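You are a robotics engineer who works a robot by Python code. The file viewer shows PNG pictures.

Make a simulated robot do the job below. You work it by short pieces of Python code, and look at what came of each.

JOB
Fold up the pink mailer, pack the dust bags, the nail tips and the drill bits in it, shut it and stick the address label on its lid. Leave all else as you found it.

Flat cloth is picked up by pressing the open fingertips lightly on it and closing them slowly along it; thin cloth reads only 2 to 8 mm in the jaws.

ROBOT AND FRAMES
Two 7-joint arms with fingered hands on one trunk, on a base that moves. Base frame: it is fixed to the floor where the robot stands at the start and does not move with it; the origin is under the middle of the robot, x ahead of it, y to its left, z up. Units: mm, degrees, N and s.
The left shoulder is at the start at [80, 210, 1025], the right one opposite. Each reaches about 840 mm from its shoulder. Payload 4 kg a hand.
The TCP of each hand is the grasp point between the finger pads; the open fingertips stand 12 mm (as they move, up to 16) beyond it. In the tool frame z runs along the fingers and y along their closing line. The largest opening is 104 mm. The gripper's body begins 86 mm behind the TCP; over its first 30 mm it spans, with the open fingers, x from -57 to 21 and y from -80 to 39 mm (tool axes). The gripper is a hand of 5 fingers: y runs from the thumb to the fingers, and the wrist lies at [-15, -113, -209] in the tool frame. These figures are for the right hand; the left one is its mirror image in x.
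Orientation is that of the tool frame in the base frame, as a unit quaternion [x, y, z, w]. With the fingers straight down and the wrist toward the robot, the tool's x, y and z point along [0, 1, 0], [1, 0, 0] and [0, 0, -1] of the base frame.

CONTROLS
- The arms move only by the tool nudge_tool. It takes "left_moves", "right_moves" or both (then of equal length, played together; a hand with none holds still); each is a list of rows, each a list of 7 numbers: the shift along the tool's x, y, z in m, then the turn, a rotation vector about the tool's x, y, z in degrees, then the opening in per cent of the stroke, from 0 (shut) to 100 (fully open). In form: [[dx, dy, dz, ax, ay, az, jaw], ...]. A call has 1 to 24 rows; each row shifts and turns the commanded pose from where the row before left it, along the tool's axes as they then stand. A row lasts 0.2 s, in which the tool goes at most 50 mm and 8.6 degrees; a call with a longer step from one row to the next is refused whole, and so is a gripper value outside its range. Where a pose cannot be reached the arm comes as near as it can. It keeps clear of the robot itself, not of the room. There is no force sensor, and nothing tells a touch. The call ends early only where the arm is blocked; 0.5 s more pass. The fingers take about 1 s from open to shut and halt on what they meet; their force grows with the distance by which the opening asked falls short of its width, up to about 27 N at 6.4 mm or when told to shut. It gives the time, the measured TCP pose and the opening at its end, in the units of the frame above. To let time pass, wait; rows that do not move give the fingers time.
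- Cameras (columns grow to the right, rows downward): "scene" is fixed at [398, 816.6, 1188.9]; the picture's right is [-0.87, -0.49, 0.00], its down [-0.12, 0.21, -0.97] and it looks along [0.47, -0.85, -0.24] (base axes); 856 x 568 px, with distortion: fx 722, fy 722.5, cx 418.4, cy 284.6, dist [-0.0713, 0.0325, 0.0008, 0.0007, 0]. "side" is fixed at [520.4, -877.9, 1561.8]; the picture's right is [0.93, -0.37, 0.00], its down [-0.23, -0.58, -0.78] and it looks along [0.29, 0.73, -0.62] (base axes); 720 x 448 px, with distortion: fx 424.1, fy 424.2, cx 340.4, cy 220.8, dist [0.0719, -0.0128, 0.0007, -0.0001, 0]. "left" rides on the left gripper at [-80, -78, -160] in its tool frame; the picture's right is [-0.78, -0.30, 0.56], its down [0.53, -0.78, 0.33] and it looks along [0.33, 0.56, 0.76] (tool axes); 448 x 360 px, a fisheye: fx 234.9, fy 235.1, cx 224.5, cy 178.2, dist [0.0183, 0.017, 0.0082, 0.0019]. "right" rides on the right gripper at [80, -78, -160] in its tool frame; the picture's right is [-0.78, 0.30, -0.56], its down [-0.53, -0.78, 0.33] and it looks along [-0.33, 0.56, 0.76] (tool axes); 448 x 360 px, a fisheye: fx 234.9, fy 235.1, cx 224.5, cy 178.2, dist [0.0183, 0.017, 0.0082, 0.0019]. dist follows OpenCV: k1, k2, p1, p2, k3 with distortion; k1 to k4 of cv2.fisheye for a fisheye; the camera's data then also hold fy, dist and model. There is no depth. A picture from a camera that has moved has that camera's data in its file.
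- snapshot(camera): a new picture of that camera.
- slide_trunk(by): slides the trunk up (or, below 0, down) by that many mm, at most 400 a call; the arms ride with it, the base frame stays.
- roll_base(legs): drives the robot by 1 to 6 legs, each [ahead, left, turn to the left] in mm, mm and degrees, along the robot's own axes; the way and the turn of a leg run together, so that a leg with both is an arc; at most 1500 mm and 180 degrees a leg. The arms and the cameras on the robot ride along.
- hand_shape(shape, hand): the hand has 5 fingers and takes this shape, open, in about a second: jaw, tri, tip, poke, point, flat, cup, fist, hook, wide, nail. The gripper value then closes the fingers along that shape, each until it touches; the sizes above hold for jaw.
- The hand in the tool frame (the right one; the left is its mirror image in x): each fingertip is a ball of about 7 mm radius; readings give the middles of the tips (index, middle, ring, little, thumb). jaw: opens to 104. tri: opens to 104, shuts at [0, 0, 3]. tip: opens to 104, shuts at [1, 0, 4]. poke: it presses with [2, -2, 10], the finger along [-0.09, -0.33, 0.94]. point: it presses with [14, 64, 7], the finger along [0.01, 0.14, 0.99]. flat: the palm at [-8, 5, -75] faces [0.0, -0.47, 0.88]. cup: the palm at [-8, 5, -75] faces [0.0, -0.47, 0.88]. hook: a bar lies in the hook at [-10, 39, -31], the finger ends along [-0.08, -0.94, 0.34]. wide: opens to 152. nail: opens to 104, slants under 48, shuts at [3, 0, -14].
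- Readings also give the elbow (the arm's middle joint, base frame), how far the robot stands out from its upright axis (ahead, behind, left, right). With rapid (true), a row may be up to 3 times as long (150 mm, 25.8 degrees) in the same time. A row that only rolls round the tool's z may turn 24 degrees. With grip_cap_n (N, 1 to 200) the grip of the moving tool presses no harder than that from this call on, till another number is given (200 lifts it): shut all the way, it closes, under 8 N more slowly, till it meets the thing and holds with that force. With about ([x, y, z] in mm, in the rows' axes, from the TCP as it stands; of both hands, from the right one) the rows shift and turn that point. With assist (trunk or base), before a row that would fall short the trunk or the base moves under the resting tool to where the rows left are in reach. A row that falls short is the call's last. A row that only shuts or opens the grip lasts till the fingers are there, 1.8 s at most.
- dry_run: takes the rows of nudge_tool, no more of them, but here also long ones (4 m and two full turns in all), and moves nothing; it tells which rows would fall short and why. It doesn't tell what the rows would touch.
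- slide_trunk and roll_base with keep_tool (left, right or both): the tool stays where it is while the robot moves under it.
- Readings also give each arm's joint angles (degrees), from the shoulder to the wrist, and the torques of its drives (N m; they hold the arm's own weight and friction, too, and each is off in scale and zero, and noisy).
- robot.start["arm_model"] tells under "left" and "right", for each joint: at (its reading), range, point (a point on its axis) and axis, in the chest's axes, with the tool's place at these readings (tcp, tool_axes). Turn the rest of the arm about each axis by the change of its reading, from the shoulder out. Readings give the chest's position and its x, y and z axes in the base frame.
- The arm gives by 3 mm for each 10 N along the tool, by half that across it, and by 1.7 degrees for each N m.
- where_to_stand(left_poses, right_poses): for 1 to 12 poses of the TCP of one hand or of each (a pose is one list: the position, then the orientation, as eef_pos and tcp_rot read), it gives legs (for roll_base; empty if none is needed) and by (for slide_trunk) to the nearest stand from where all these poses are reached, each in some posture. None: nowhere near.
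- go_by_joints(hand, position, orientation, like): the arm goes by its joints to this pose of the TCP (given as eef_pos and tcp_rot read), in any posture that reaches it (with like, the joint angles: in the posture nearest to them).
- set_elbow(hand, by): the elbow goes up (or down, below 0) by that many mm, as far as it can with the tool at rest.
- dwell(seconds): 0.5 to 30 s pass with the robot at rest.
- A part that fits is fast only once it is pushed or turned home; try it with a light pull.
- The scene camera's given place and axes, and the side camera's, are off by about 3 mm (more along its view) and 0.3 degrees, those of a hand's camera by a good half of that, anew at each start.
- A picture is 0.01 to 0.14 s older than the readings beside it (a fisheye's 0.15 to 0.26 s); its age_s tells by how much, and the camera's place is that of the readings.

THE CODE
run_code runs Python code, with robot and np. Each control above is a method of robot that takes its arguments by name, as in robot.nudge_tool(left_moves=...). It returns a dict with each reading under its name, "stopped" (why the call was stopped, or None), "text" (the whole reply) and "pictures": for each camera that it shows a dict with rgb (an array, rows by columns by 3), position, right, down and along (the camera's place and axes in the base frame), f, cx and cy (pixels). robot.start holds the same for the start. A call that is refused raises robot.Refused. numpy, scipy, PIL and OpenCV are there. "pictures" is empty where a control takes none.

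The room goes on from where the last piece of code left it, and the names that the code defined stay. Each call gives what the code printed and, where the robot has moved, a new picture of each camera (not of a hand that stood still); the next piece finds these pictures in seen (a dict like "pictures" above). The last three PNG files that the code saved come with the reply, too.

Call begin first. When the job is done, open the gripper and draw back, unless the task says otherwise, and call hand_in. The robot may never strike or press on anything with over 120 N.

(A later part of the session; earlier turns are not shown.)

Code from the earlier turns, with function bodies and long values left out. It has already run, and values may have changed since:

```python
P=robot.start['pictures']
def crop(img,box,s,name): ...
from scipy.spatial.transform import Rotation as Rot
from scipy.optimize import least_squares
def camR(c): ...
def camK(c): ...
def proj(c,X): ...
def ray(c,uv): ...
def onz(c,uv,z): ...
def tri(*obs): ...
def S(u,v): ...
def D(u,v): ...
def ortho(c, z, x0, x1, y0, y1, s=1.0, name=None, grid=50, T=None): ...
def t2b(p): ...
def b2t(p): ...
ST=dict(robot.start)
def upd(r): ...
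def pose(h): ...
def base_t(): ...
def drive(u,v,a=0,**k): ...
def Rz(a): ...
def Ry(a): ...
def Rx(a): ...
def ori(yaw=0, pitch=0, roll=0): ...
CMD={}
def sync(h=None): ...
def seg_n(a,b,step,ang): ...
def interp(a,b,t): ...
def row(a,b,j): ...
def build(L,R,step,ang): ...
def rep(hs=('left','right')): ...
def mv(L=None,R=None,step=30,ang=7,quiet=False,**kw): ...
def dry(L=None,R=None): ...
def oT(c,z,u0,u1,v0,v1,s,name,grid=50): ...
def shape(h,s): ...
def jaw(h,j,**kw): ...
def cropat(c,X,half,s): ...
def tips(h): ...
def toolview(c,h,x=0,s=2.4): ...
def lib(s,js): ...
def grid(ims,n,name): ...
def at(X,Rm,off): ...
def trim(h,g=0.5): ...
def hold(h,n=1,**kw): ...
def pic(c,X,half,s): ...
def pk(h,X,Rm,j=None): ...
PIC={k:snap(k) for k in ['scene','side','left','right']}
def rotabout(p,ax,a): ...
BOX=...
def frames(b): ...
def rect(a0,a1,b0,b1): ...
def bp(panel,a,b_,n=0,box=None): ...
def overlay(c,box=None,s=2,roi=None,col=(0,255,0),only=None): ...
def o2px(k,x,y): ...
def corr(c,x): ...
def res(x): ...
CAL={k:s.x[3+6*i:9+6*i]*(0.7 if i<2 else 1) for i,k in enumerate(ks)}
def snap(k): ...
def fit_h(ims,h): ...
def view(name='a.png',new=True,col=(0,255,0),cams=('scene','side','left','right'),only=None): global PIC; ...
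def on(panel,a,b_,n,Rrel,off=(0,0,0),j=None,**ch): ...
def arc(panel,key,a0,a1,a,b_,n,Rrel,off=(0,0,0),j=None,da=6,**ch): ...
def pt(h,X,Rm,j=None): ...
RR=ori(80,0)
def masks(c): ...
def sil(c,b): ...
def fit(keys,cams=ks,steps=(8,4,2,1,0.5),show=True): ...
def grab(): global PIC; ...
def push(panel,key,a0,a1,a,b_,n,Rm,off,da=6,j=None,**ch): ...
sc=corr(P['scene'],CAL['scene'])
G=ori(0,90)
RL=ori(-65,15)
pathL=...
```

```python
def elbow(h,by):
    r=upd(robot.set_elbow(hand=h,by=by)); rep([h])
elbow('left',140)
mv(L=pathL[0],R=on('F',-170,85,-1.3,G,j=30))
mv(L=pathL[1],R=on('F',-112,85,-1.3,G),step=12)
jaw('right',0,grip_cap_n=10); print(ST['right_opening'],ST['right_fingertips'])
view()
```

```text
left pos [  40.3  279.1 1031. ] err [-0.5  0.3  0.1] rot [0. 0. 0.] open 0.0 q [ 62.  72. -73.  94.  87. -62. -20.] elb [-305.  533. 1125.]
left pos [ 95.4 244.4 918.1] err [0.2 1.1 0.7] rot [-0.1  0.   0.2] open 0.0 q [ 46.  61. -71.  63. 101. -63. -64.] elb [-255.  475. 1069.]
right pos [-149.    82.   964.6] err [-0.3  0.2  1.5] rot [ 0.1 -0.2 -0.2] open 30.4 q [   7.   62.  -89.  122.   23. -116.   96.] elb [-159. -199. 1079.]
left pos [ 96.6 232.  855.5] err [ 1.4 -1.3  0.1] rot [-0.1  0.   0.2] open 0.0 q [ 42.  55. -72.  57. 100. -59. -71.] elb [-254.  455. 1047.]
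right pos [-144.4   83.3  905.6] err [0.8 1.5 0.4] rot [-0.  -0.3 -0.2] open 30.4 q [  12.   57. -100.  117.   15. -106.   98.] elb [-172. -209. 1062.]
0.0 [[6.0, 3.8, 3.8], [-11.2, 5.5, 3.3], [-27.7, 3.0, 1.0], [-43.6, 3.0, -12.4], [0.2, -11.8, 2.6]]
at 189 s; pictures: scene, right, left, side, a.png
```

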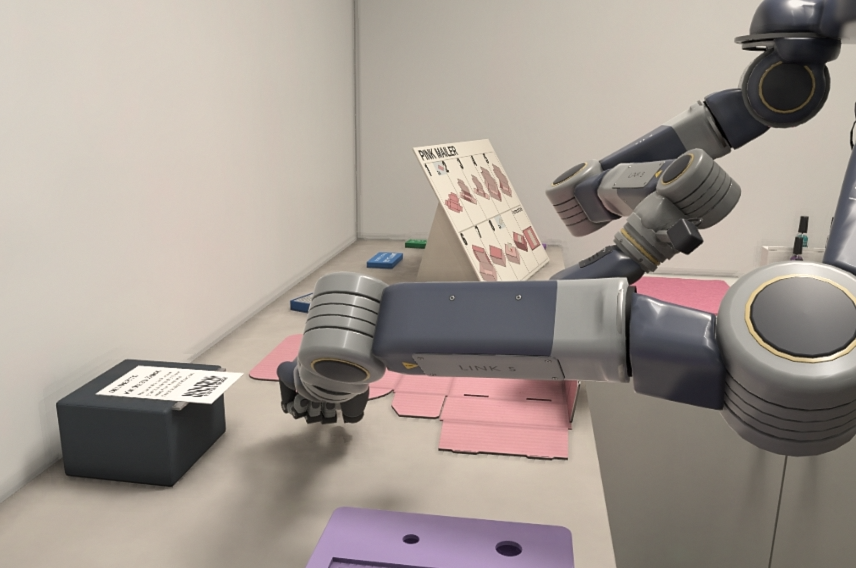

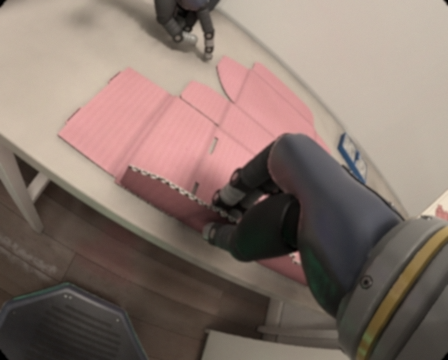

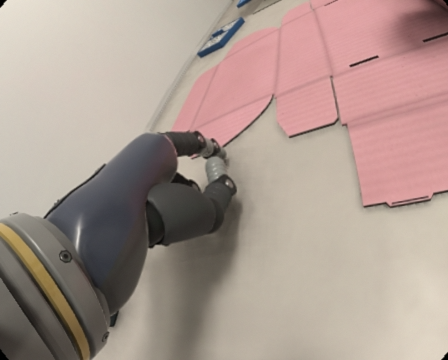

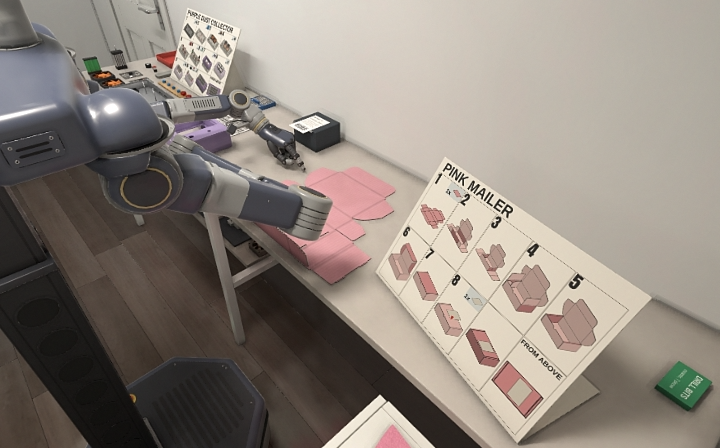

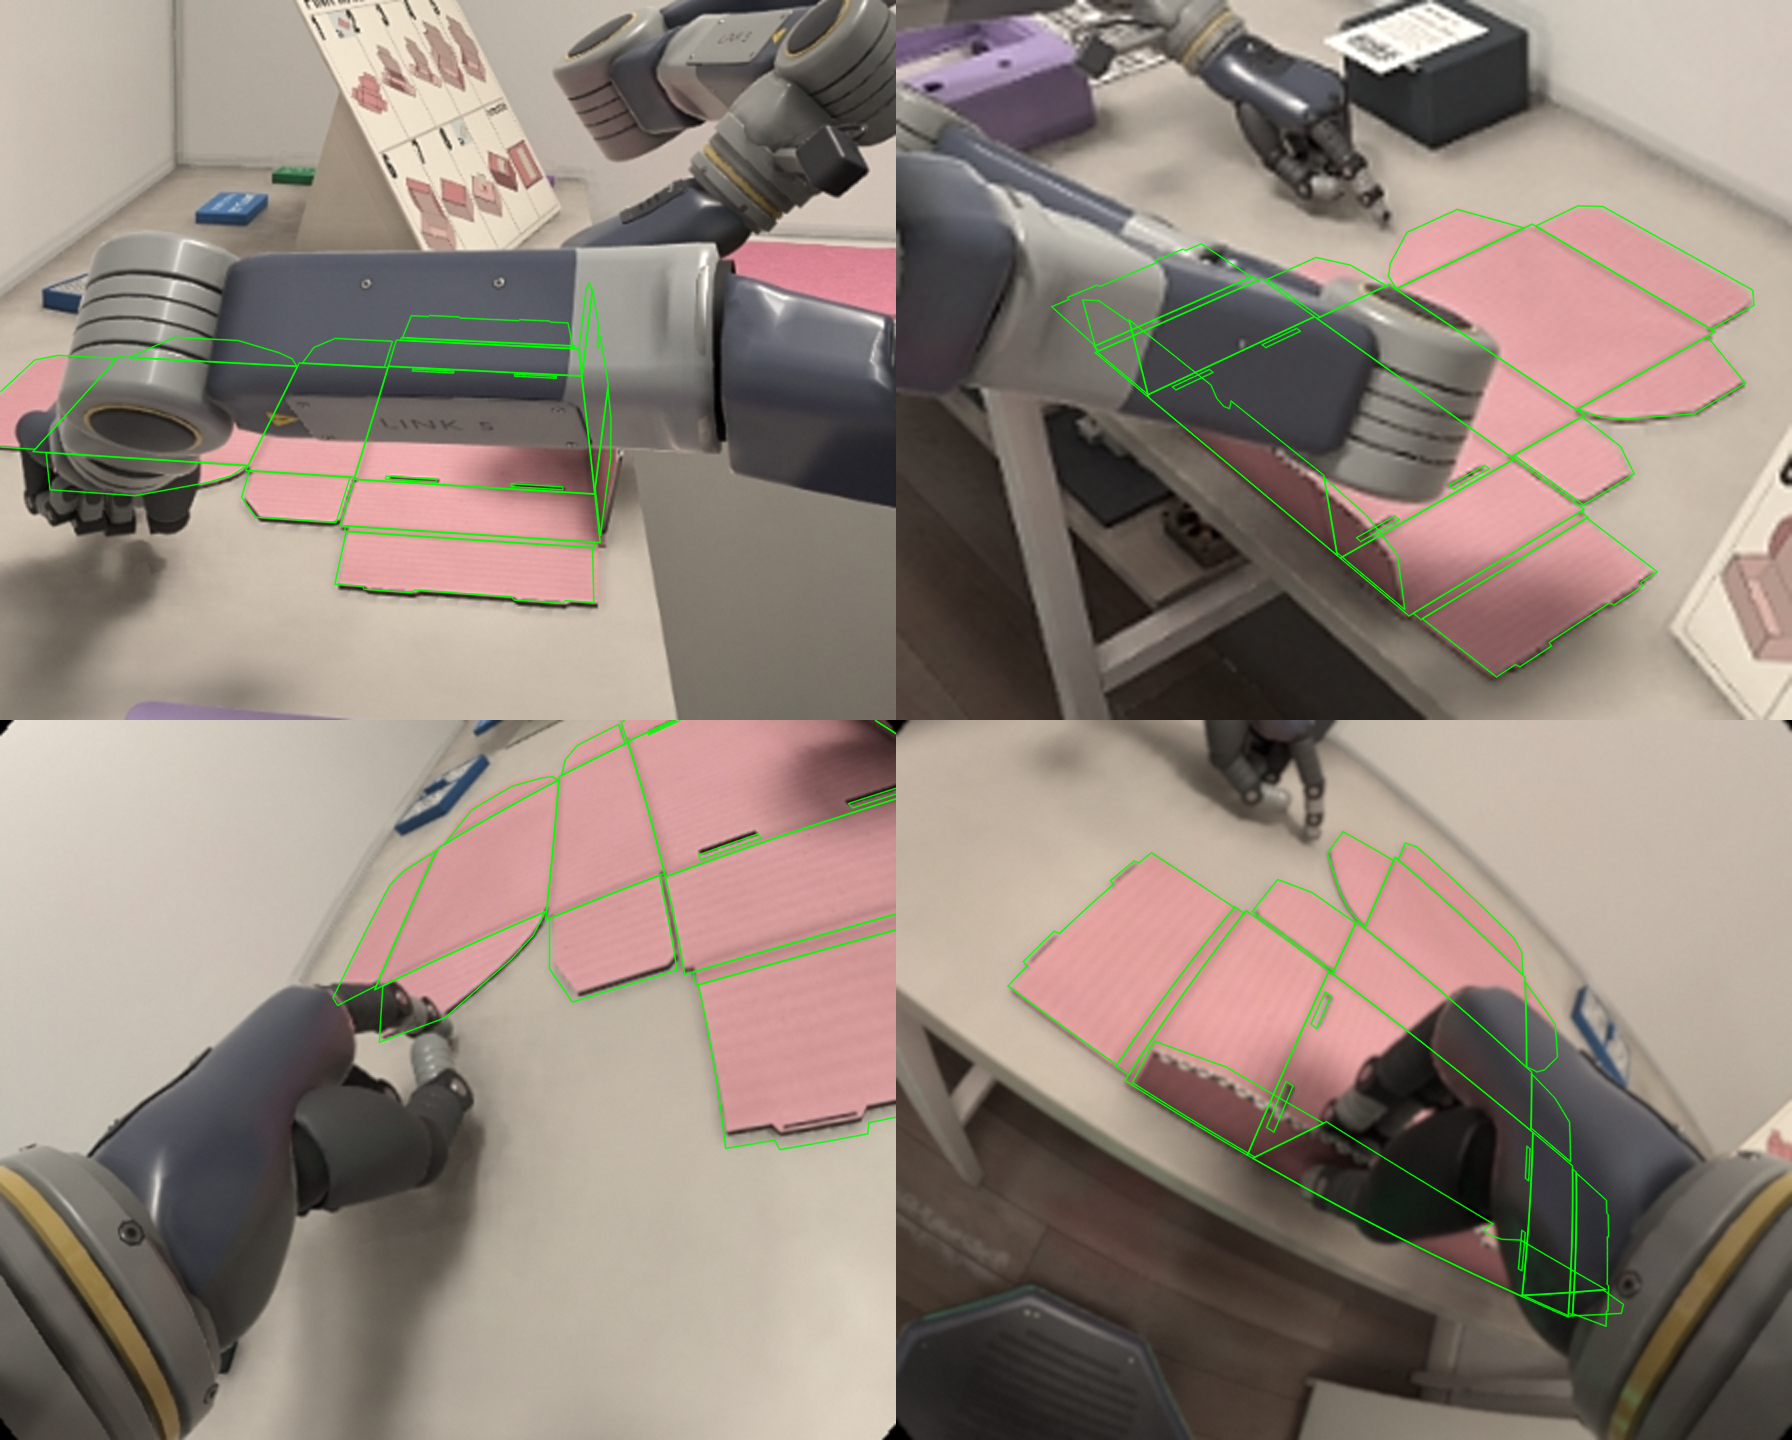

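```python
def rotpose(ps,p0,ax,a):
    ax=np.array(ax,float); ax/=np.linalg.norm(ax); Rm=Rot.from_rotvec(ax*np.radians(a)).as_matrix()
    return (Rm@(ps[0]-p0)+p0,Rm@ps[1])
R0=CMD['right']; p0=bp('base',64,-246,-2.7); ax=bp('base',243,-154)-bp('base',64,-246)
mv(R=rotpose(R0,p0,ax,7.5),step=8)
view(col=None)
```

```text
right pos [-141.    73.9  950.6] err [ 0.1 -0.1 -0.9] rot [ 0.1 -0.1 -0.1] open 0.0 q [  18.   59.  -92.  124.   23. -104.   94.] elb [-178. -242. 1071.]
at 191 s; pictures: scene, right, side, a.png
```

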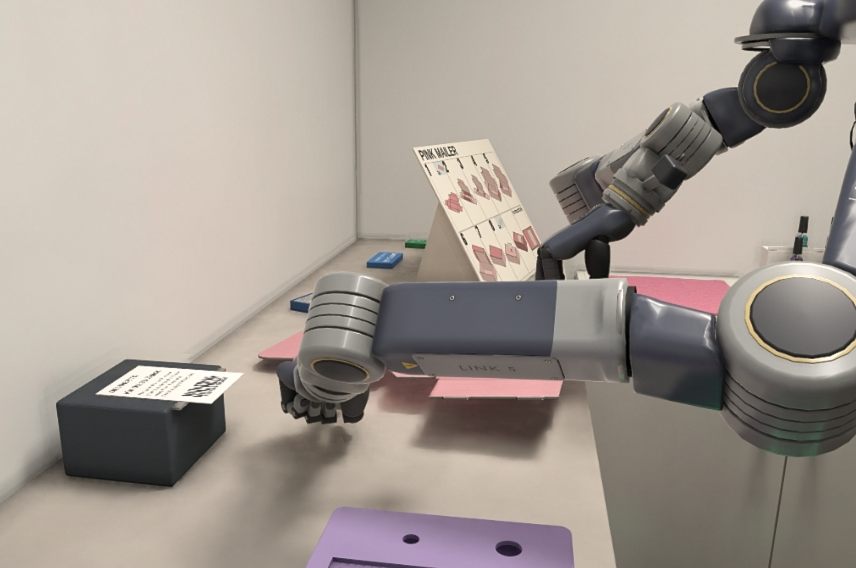

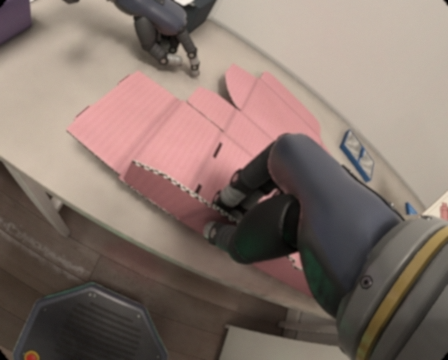

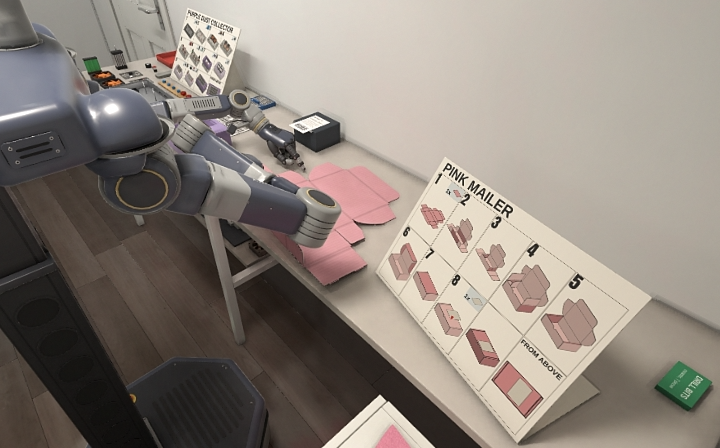

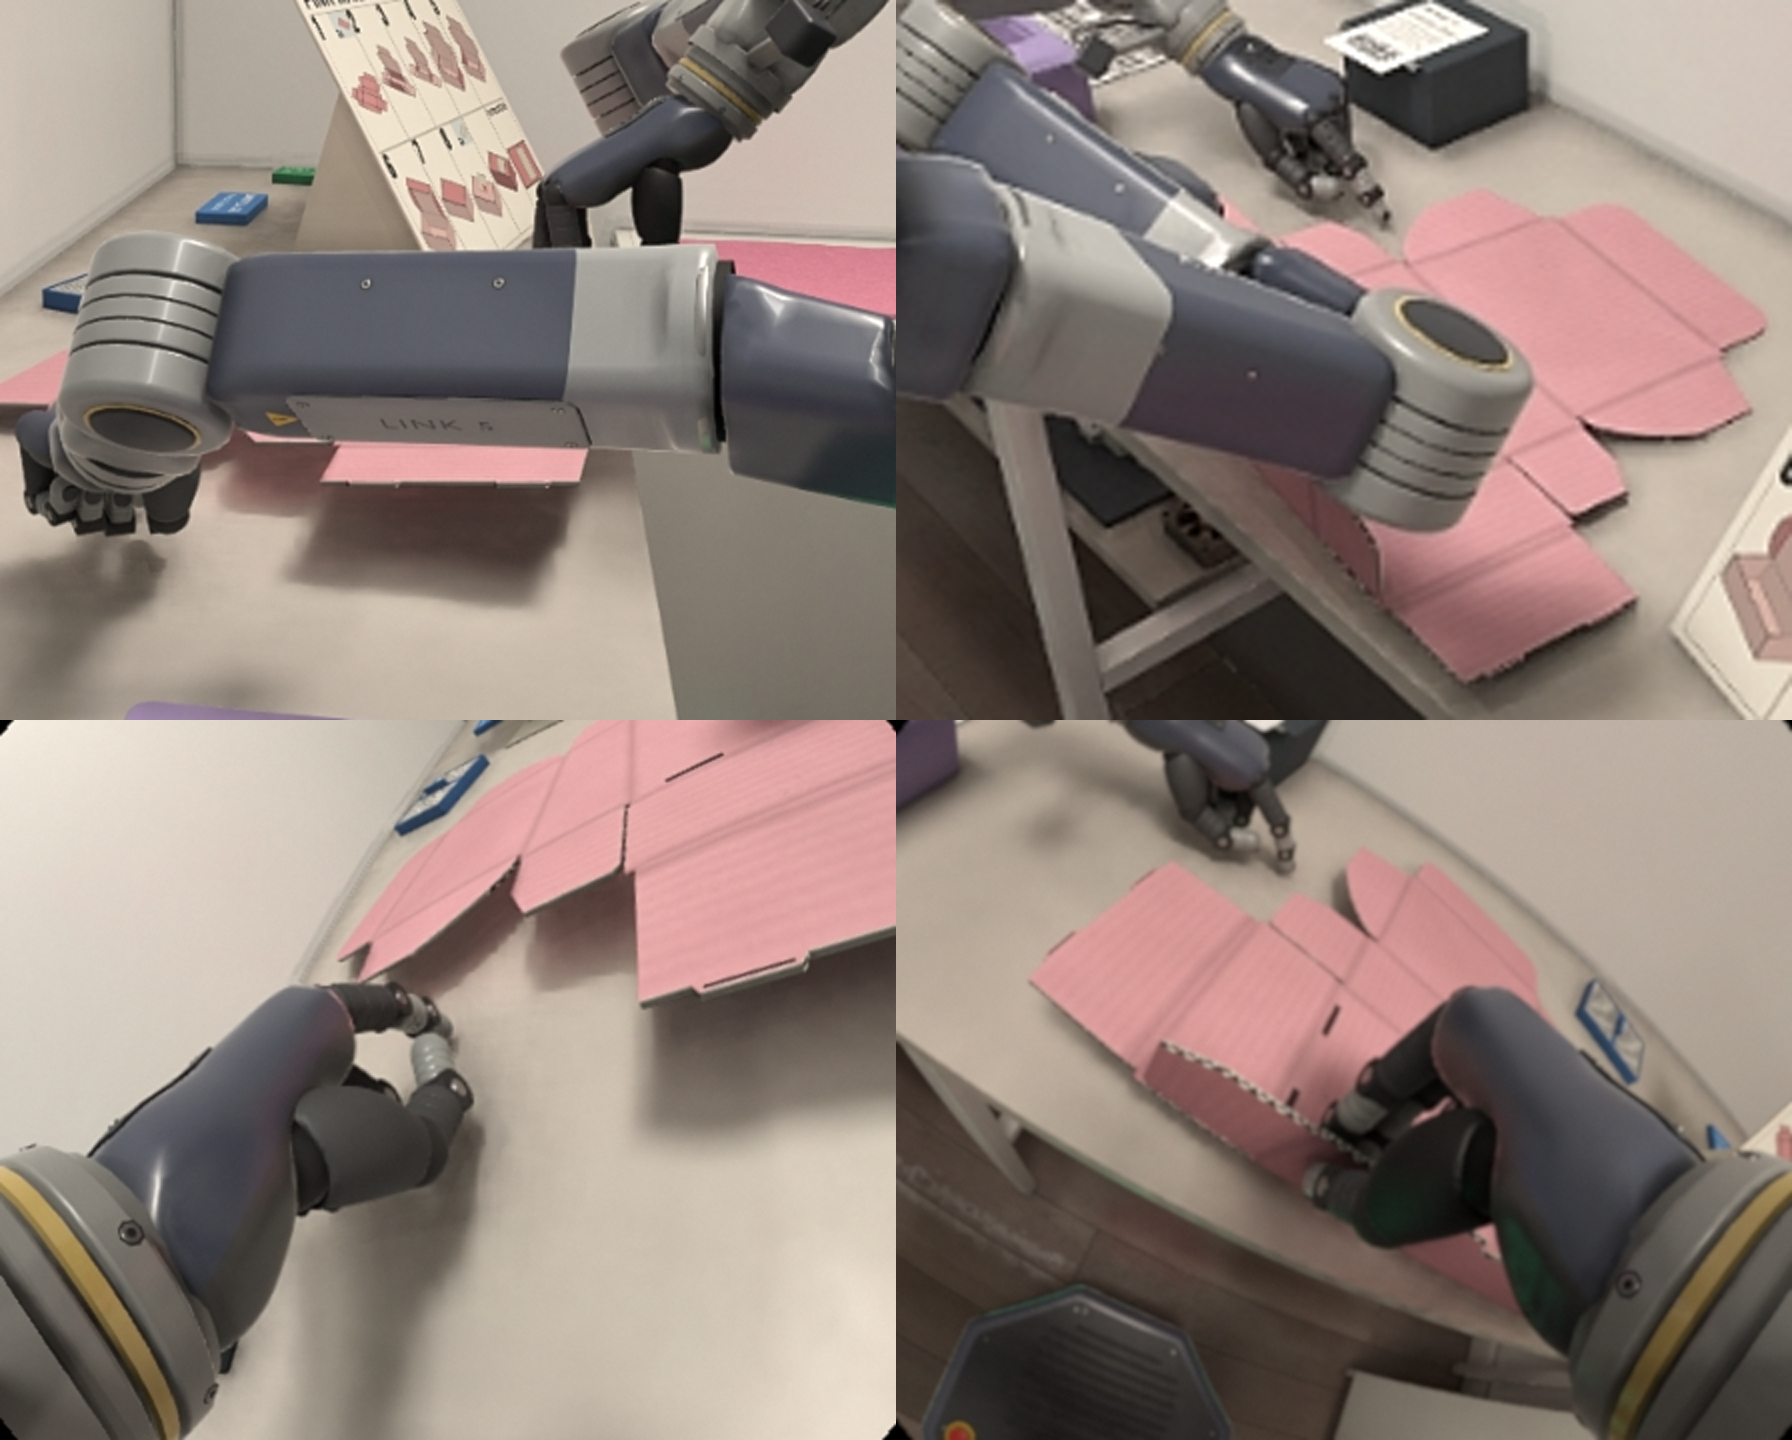

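```python
B0=dict(BOX)
BOX.update(z=892,roll=5,pitch=6,B=4,LID=4,yaw=-4,v=-10)
for i in range(3): fit(['u','v','z','yaw','pitch','roll','B','LID','SR','F'],steps=(4,2,1))
print([bp('LL',a,b) for a,b in[(155,128),(192,154),(243,154)]],bp('TU',332,80),bp('TU',332,-80),bp('IR',64,-246))
view(new=False)
```

```text
{'u': -74.4, 'v': 0.8, 'z': 872.8, 'yaw': -5.2, 'pitch': 6.0, 'roll': 2.6, 'B': 4.0, 'LID': 4.0, 'SR': -12.0, 'F': 77.5}
{'u': -74.4, 'v': 0.8, 'z': 872.8, 'yaw': -5.2, 'pitch': 6.0, 'roll': 2.6, 'B': 4.0, 'LID': 4.0, 'SR': -12.0, 'F': 77.5}
{'u': -74.4, 'v': 0.8, 'z': 872.8, 'yaw': -5.2, 'pitch': 6.0, 'roll': 2.6, 'B': 4.0, 'LID': 4.0, 'SR': -12.0, 'F': 77.5}
[array([ 91.7, 113.8, 869.6]), array([131., 136., 872.]), array([181.7, 131.1, 873.8])] [263.2  48.9 873.6] [ 247.9 -110.2  866.3] [ -37.  -245.1  826.8]
at 191 s; pictures: a.png
```

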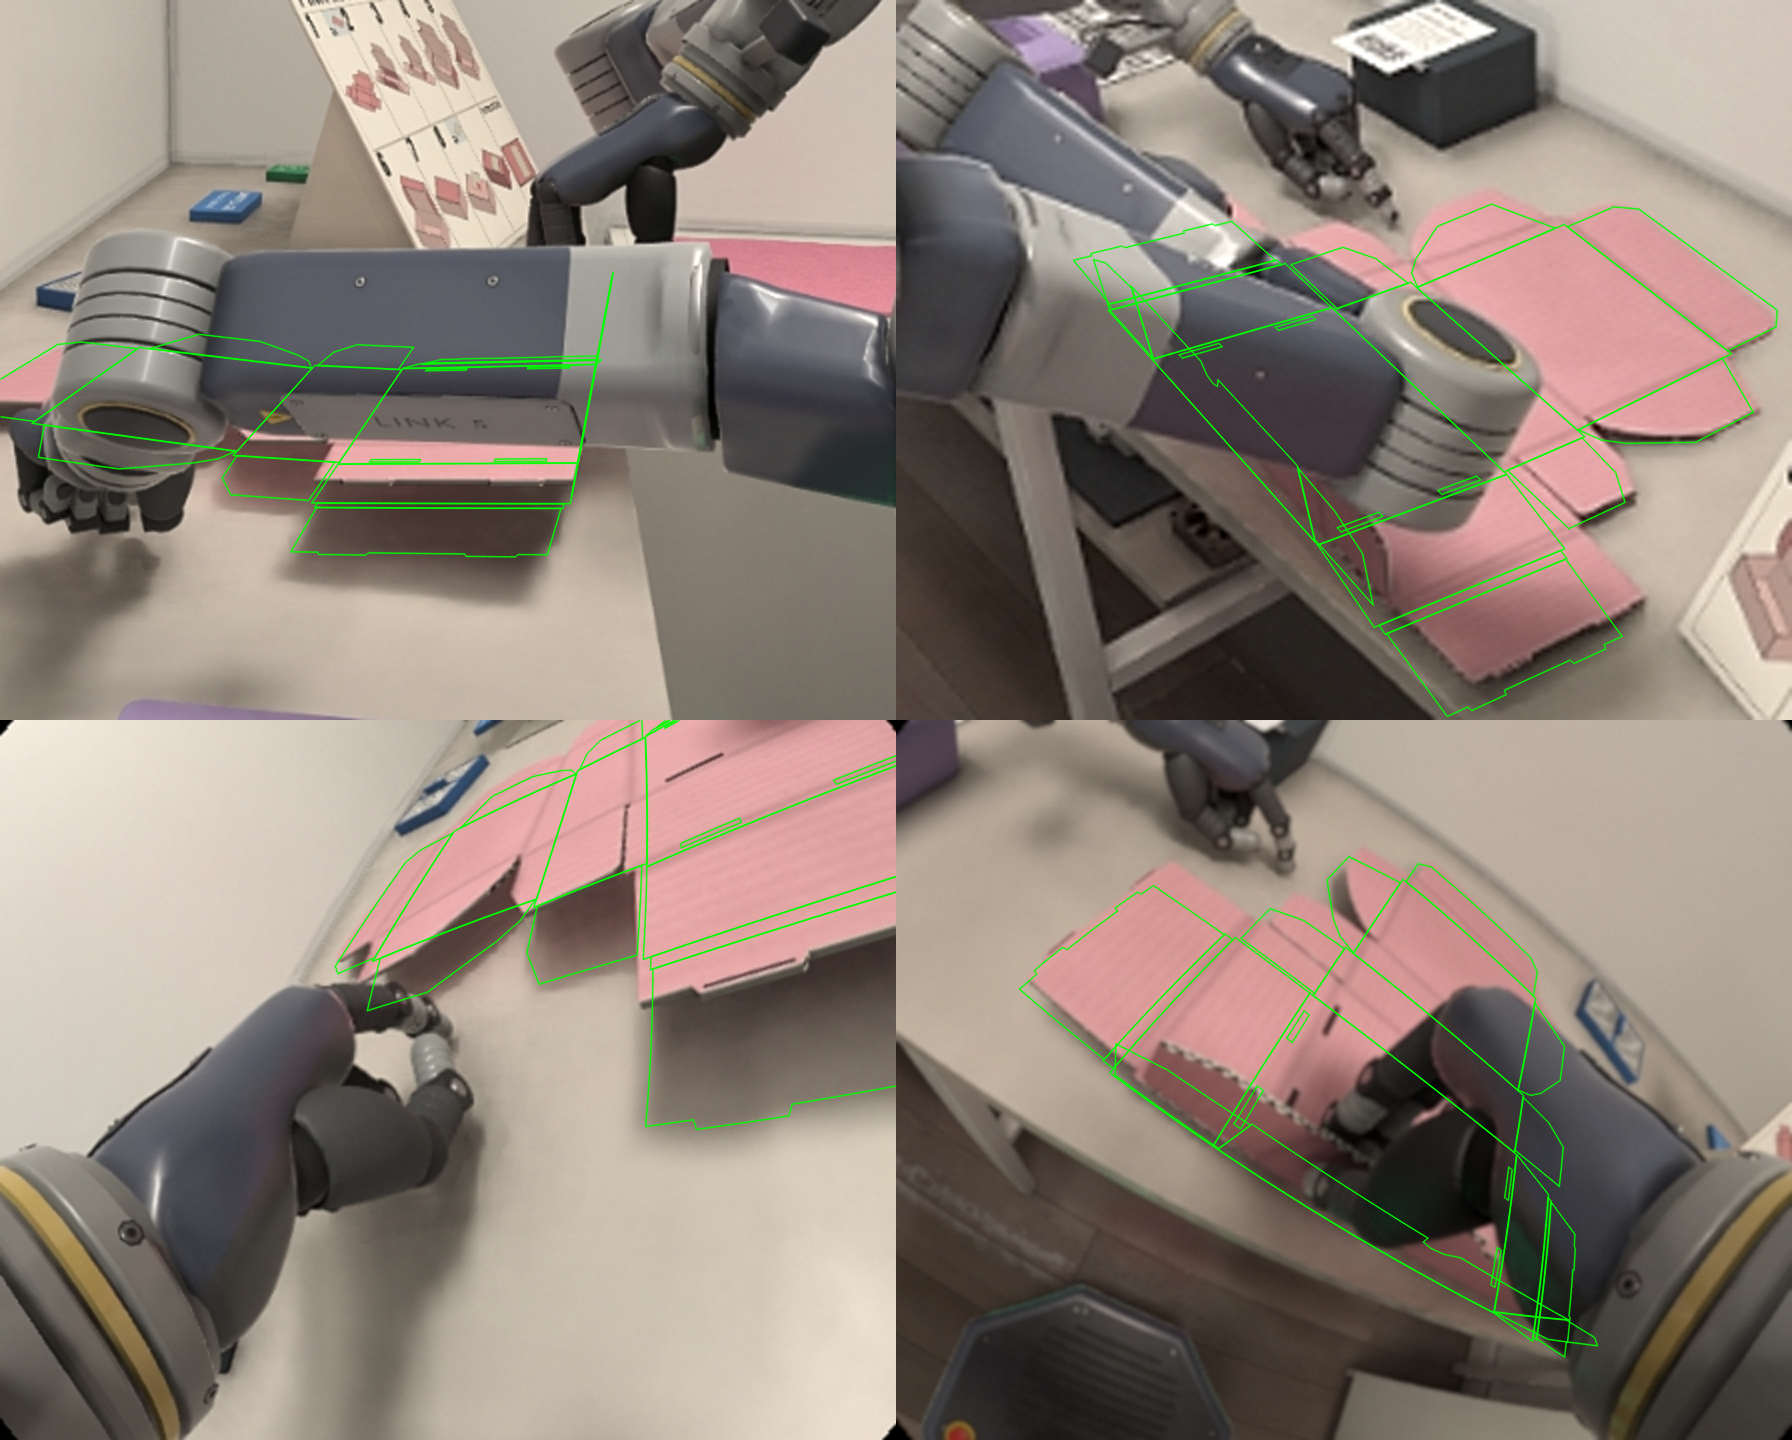

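```python
VM={}
def view(name='a.png',new=True,col=(0,255,0),cams=('scene','side','left','right'),only=None,keep=False):
    global PIC
    if new: grab()
    ims=[]
    for i,k in enumerate(cams):
        c=PIC[k]
        if k in('scene','side'):
            uv=proj(c,t2b([BOX['u']+20,BOX['v'],VZ]))[0]; w,h,s_=(448,360,2) if k=='scene' else (224,180,4)
            x0=int(np.clip(uv[0]-w/2,0,c['rgb'].shape[1]-w)); y0=int(np.clip(uv[1]-h/2,0,c['rgb'].shape[0]-h))
            if keep and k in VM: x0,y0=VM[k][2:4]
            ims.append(overlay(c,s=s_,roi=(x0,y0,x0+w,y0+h),col=col,only=only))
        else: x0=y0=0; s_=2; ims.append(overlay(c,s=2,col=col,only=only))
        VM[k]=(896*(i%2),720*(i//2),x0,y0,s_)
    if name: grid(ims,2,name)
VZ=905
def vpx(k,x,y):
    ox,oy,x0,y0,s_=VM[k]; return np.array([(x-ox+.5)/s_-.5+x0,(y-oy+.5)/s_-.5+y0])
def vtri(**kw): 
    X,e=tri(*[(PIC[k],vpx(k,*xy)) for k,xy in kw.items()]); return b2t(X).round(1),e
def cfit(obs,keys,w=0.03):
    x0=np.array([BOX[k] for k in keys],float)
    def res(x):
        b=dict(BOX,**dict(zip(keys,x))); f=frames(b); out=[]
        for k,pn,a,b_,px,py in obs: out+=list(proj(PIC[k],t2b((f[pn]@[a,b_,0,1])[:3]))[0]-vpx(k,px,py))
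        return out+list((x-x0)*w)
    s=least_squares(res,x0,loss='soft_l1'); BOX.update(dict(zip(keys,s.x)))
    print({k:round(float(BOX[k]),1) for k in keys},'res',np.hypot(*s.fun[:2*len(obs)].reshape(-1,2).T).round(1))
view(None,new=False)
obs=[('left','IL',64,246,641,1003),('left','LL',243,154,361,975),('left','LID',137,98,520,857),('left','BL',73,172,622,866),('left','base',37,103,695,767),
('right','IL',-64,246,1031,975),('right','IL',64,246,1172,863),('right','base',37,103,1331,1021),('right','LL',243,154,1363,849),
('side','IR',-64,-246,1470,682),('side','IR',64,-246,1643,597),('side','LR',243,-154,1757,410),('side','LL',243,154,1489,188),('side','LID',137,-98,1592,418),('scene','IL',64,246,318,478),('scene','IL',-64,246,578,480)]
cfit(obs,['u','v','z','yaw','pitch','roll','B','LID','SR','SL'])
print([bp('LL',a,b) for a,b in[(155,128),(192,154),(243,154)]],bp('TU',332,80),bp('TU',332,-80),bp('IR',64,-246),bp('BL',118,172),tips('left')[0])
```

```text
{'u': -78.9, 'v': -13.1, 'z': 895.5, 'yaw': -3.6, 'pitch': 5.6, 'roll': 5.1, 'B': -0.0, 'LID': 4.4, 'SR': 0.3, 'SL': 0.2} res [2.2 2.9 2.8 0.  1.9 4.7 1.7 1.2 0.3 0.8 1.4 0.9 0.2 1.6 2.  3.2]
[array([ 84.3, 104.2, 893.1]), array([123.1, 127.5, 894.6]), array([173.9, 123.9, 893.5])] [257.4  44.2 885. ] [ 246.  -114.8  870.9] [ -32.8 -261.6  868.3] [ 50.6 150.4 899.2] [109.1 170.8 872.3]
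at 191 s; pictures: none, as the robot has not moved
```

```python
RL=ori(-72,17)
mv(L=pt('left',[122,150,871],RL),quiet=True)
mv(L=pt('left',[122,106,871],RL),step=8)
RL=ori(-75,30)
mv(L=pt('left',[122,106,882],RL),step=5)
mv(R=(R0[0]+[-2,-6,0],R0[1]),step=8)
view(col=None)
```

```text
left pos [117.  166.1 854. ] err [ 0.8 -1.4  1.4] rot [ 0.1 -0.1  0. ] open 0.0 q [ 29.  58. -68.  46. 106. -60. -78.] elb [-211.  415. 1057.]
left pos [121.5 161.2 851.5] err [ 0.6 -1.   1. ] rot [-0.5 -0.   0.2] open 0.0 q [ 25.  54. -58.  33. 116. -68. -97.] elb [-216.  393. 1039.]
right pos [-147.5   76.   905.3] err [-0.3  0.2  0.1] rot [-0.1  0.1 -0.2] open 0.0 q [  13.   56. -101.  118.   15. -106.   98.] elb [-176. -221. 1062.]
at 196 s; pictures: scene, right, left, side, a.png
```

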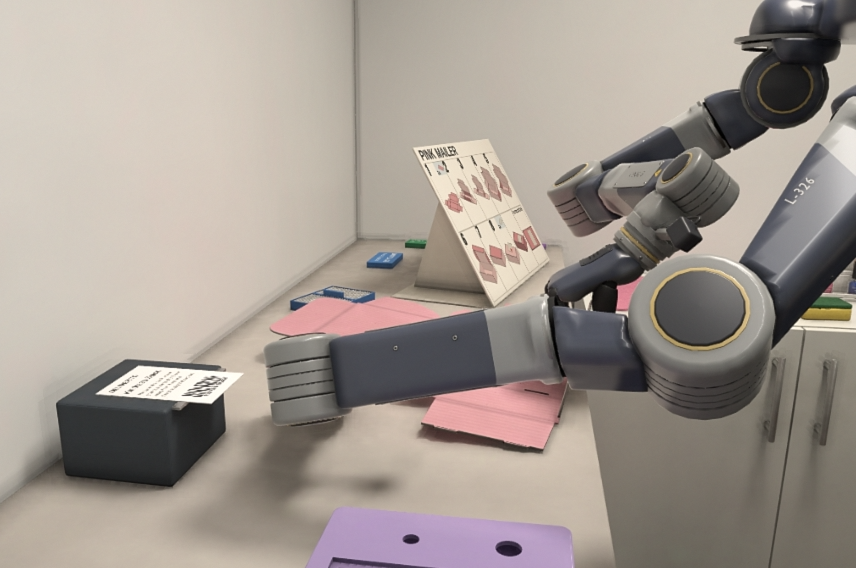

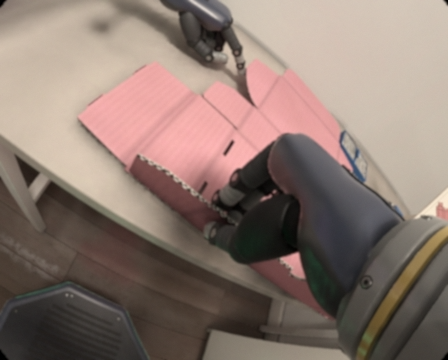

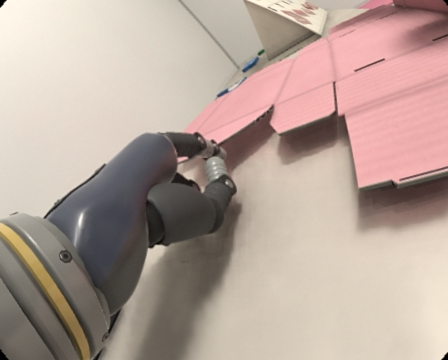

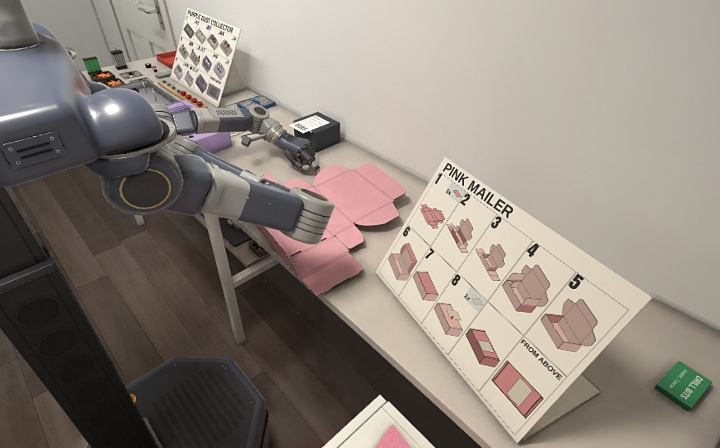

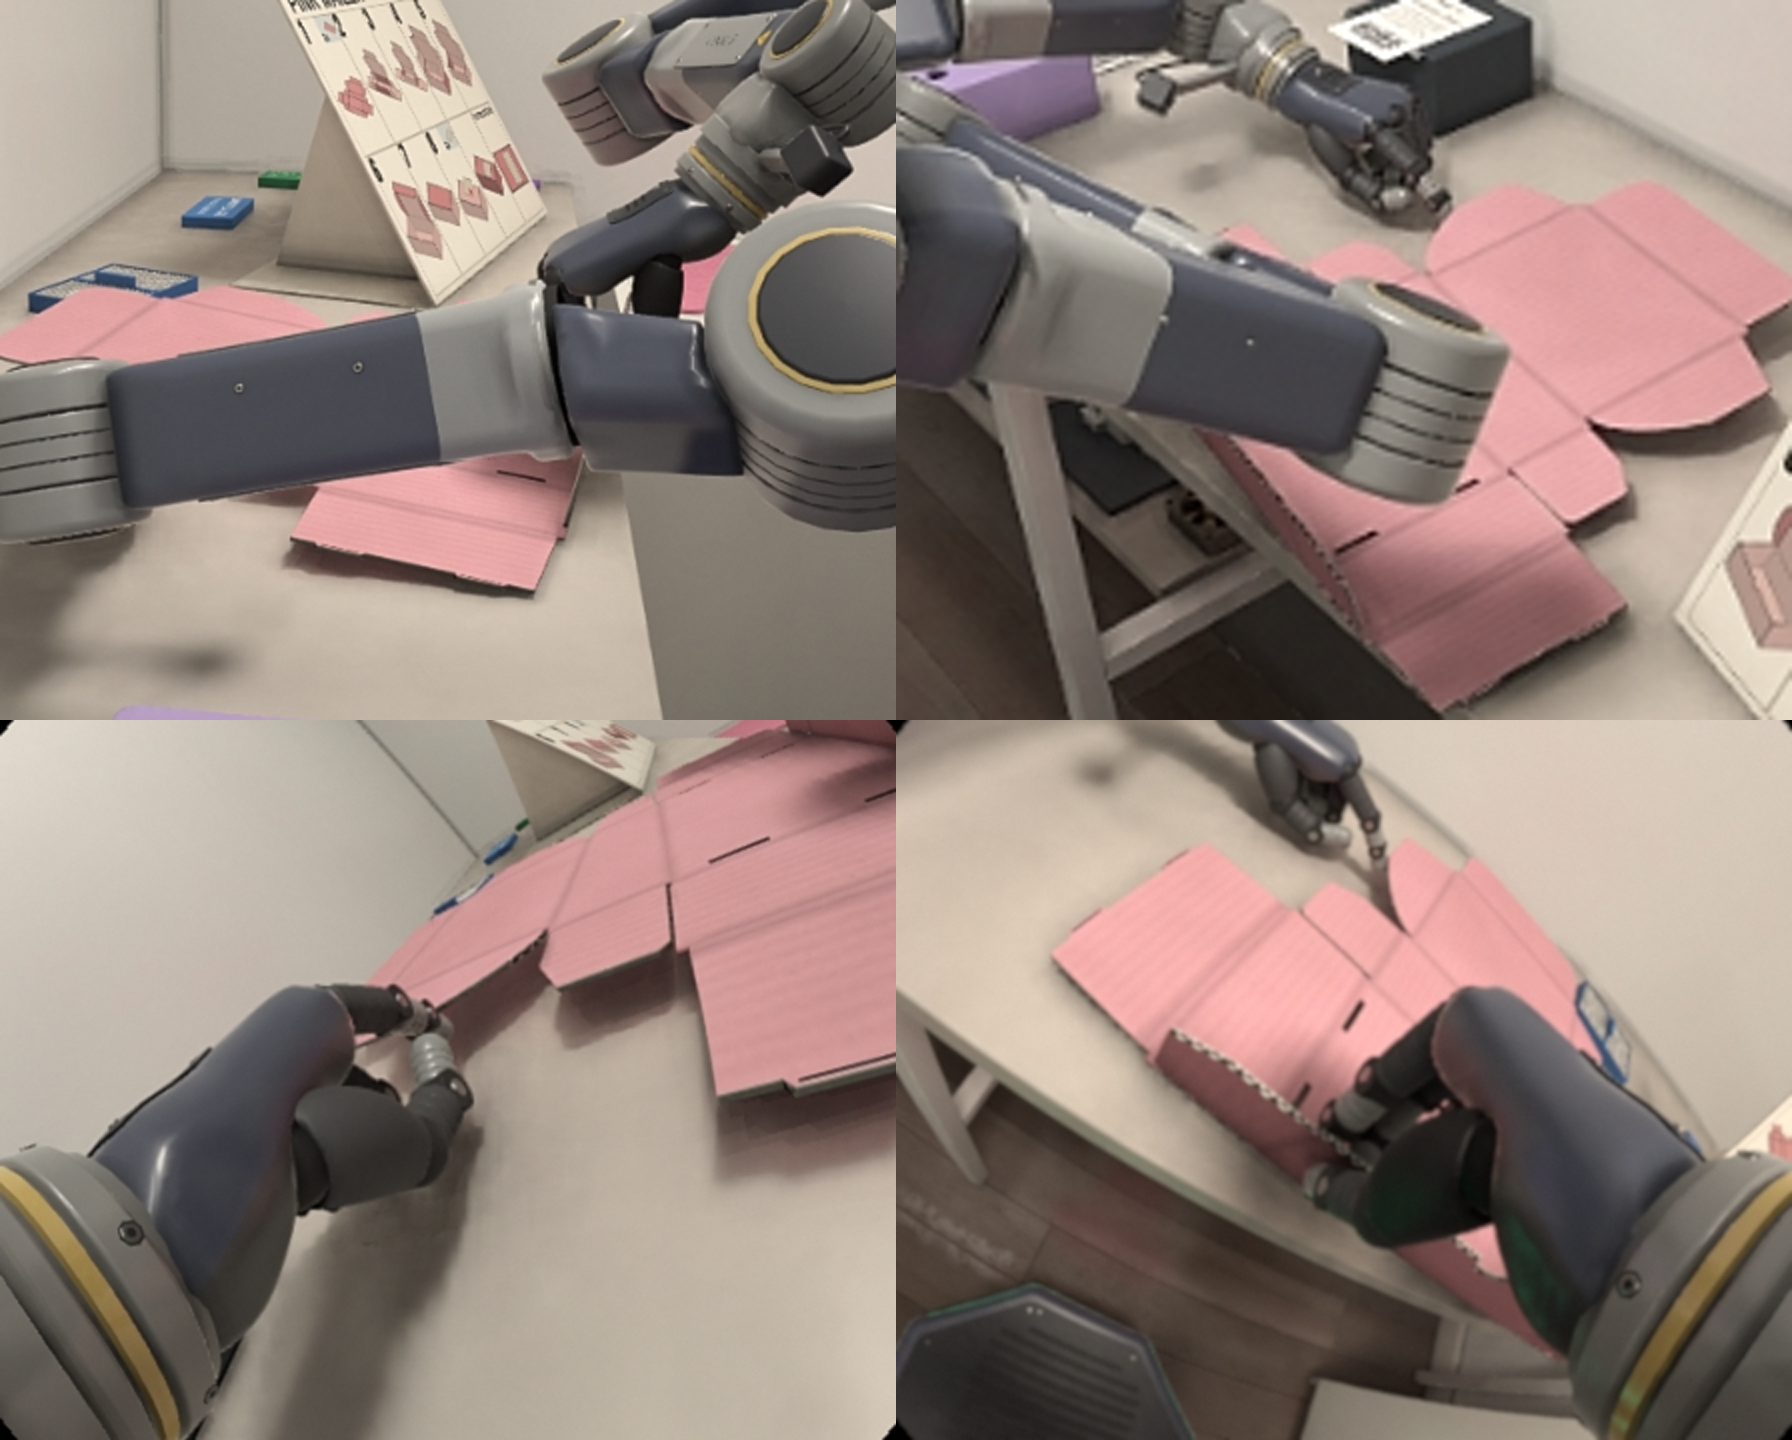

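```python
obs=[('left','IL',64,246,720,1098),('left','LL',243,154,357,1044),('left','LID',137,98,546,931),('left','BL',73,172,671,943),('left','base',37,103,740,850),
('right','IL',-64,246,1053,957),('right','IL',64,246,1209,843),('right','base',37,103,1354,1014),('right','LL',243,154,1409,840),
('side','IR',-64,-246,1443,708),('side','IR',64,-246,1626,606),('side','LR',243,-154,1769,394),('side','LL',243,154,1509,185),('side','LID',137,-98,1591,421),('scene','IL',64,246,291,539),('scene','IL',-64,246,535,592),('right','FL',-73,172,1154,1061),('right','FL',-118,172,1172,1032)]
cfit(obs,['u','v','z','yaw','pitch','roll','B','LID','F','LL'])
print([bp('LL',a,b) for a,b in[(155,128),(192,154),(243,154)]],bp('TU',332,80),bp('TU',332,-80),bp('IR',-64,-246),bp('BL',118,172),tips('left')[0])
print(np.linalg.inv(frames(BOX)['LL'])@np.r_[tips('left')[0],1])
```

```text
{'u': -83.7, 'v': -24.0, 'z': 871.3, 'yaw': -8.4, 'pitch': -8.7, 'roll': 0.1, 'B': -8.3, 'LID': 7.3, 'F': 86.9, 'LL': 1.0} res [2.1 0.6 3.2 1.3 0.6 0.5 4.4 4.  2.2 3.  2.  1.3 1.4 0.3 7.6 3.8 1.4 0.5]
[array([ 87.3,  80.1, 885.7]), array([127.3, 100.5, 891.2]), array([177.3,  93.1, 898. ])] [253.9   6.9 908.8] [ 230.5 -151.4  908.4] [-182.3 -258.1  861.8] [ 57.4 129.  882.7] [122.7 106.2 884.8]
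[185.7 158.9  -5.7   1. ]
at 196 s; pictures: none, as the robot has not moved
```

```python
R1=rotpose(R0,p0,ax,12.5); R1=(R1[0]+[8,22,0],Rz(7)@R1[1])
mv(R=rotpose((R0[0]+[-2,-6,0],R0[1]),p0,ax,7),L=pt('left',[122,125,882],RL),step=8,quiet=True)
mv(R=R1,L=pt('left',[122,185,895],ori(-72,30)),step=8)
view(col=None)
```

```text
left pos [118.4 239.9 864.3] err [ 0.4 -1.1  0.8] rot [-0.3 -0.  -0.4] open 0.0 q [ 33.  56. -58.  33. 116. -74. -98.] elb [-227.  427. 1046.]
right pos [-128.9   87.5  981.8] err [-0.  -0.3  0.2] rot [ 0.  -0.2 -0.1] open 0.0 q [ 21.  62. -83. 123.  33. -98.  85.] elb [-176. -254. 1077.]
at 200 s; pictures: scene, right, left, side, a.png
```

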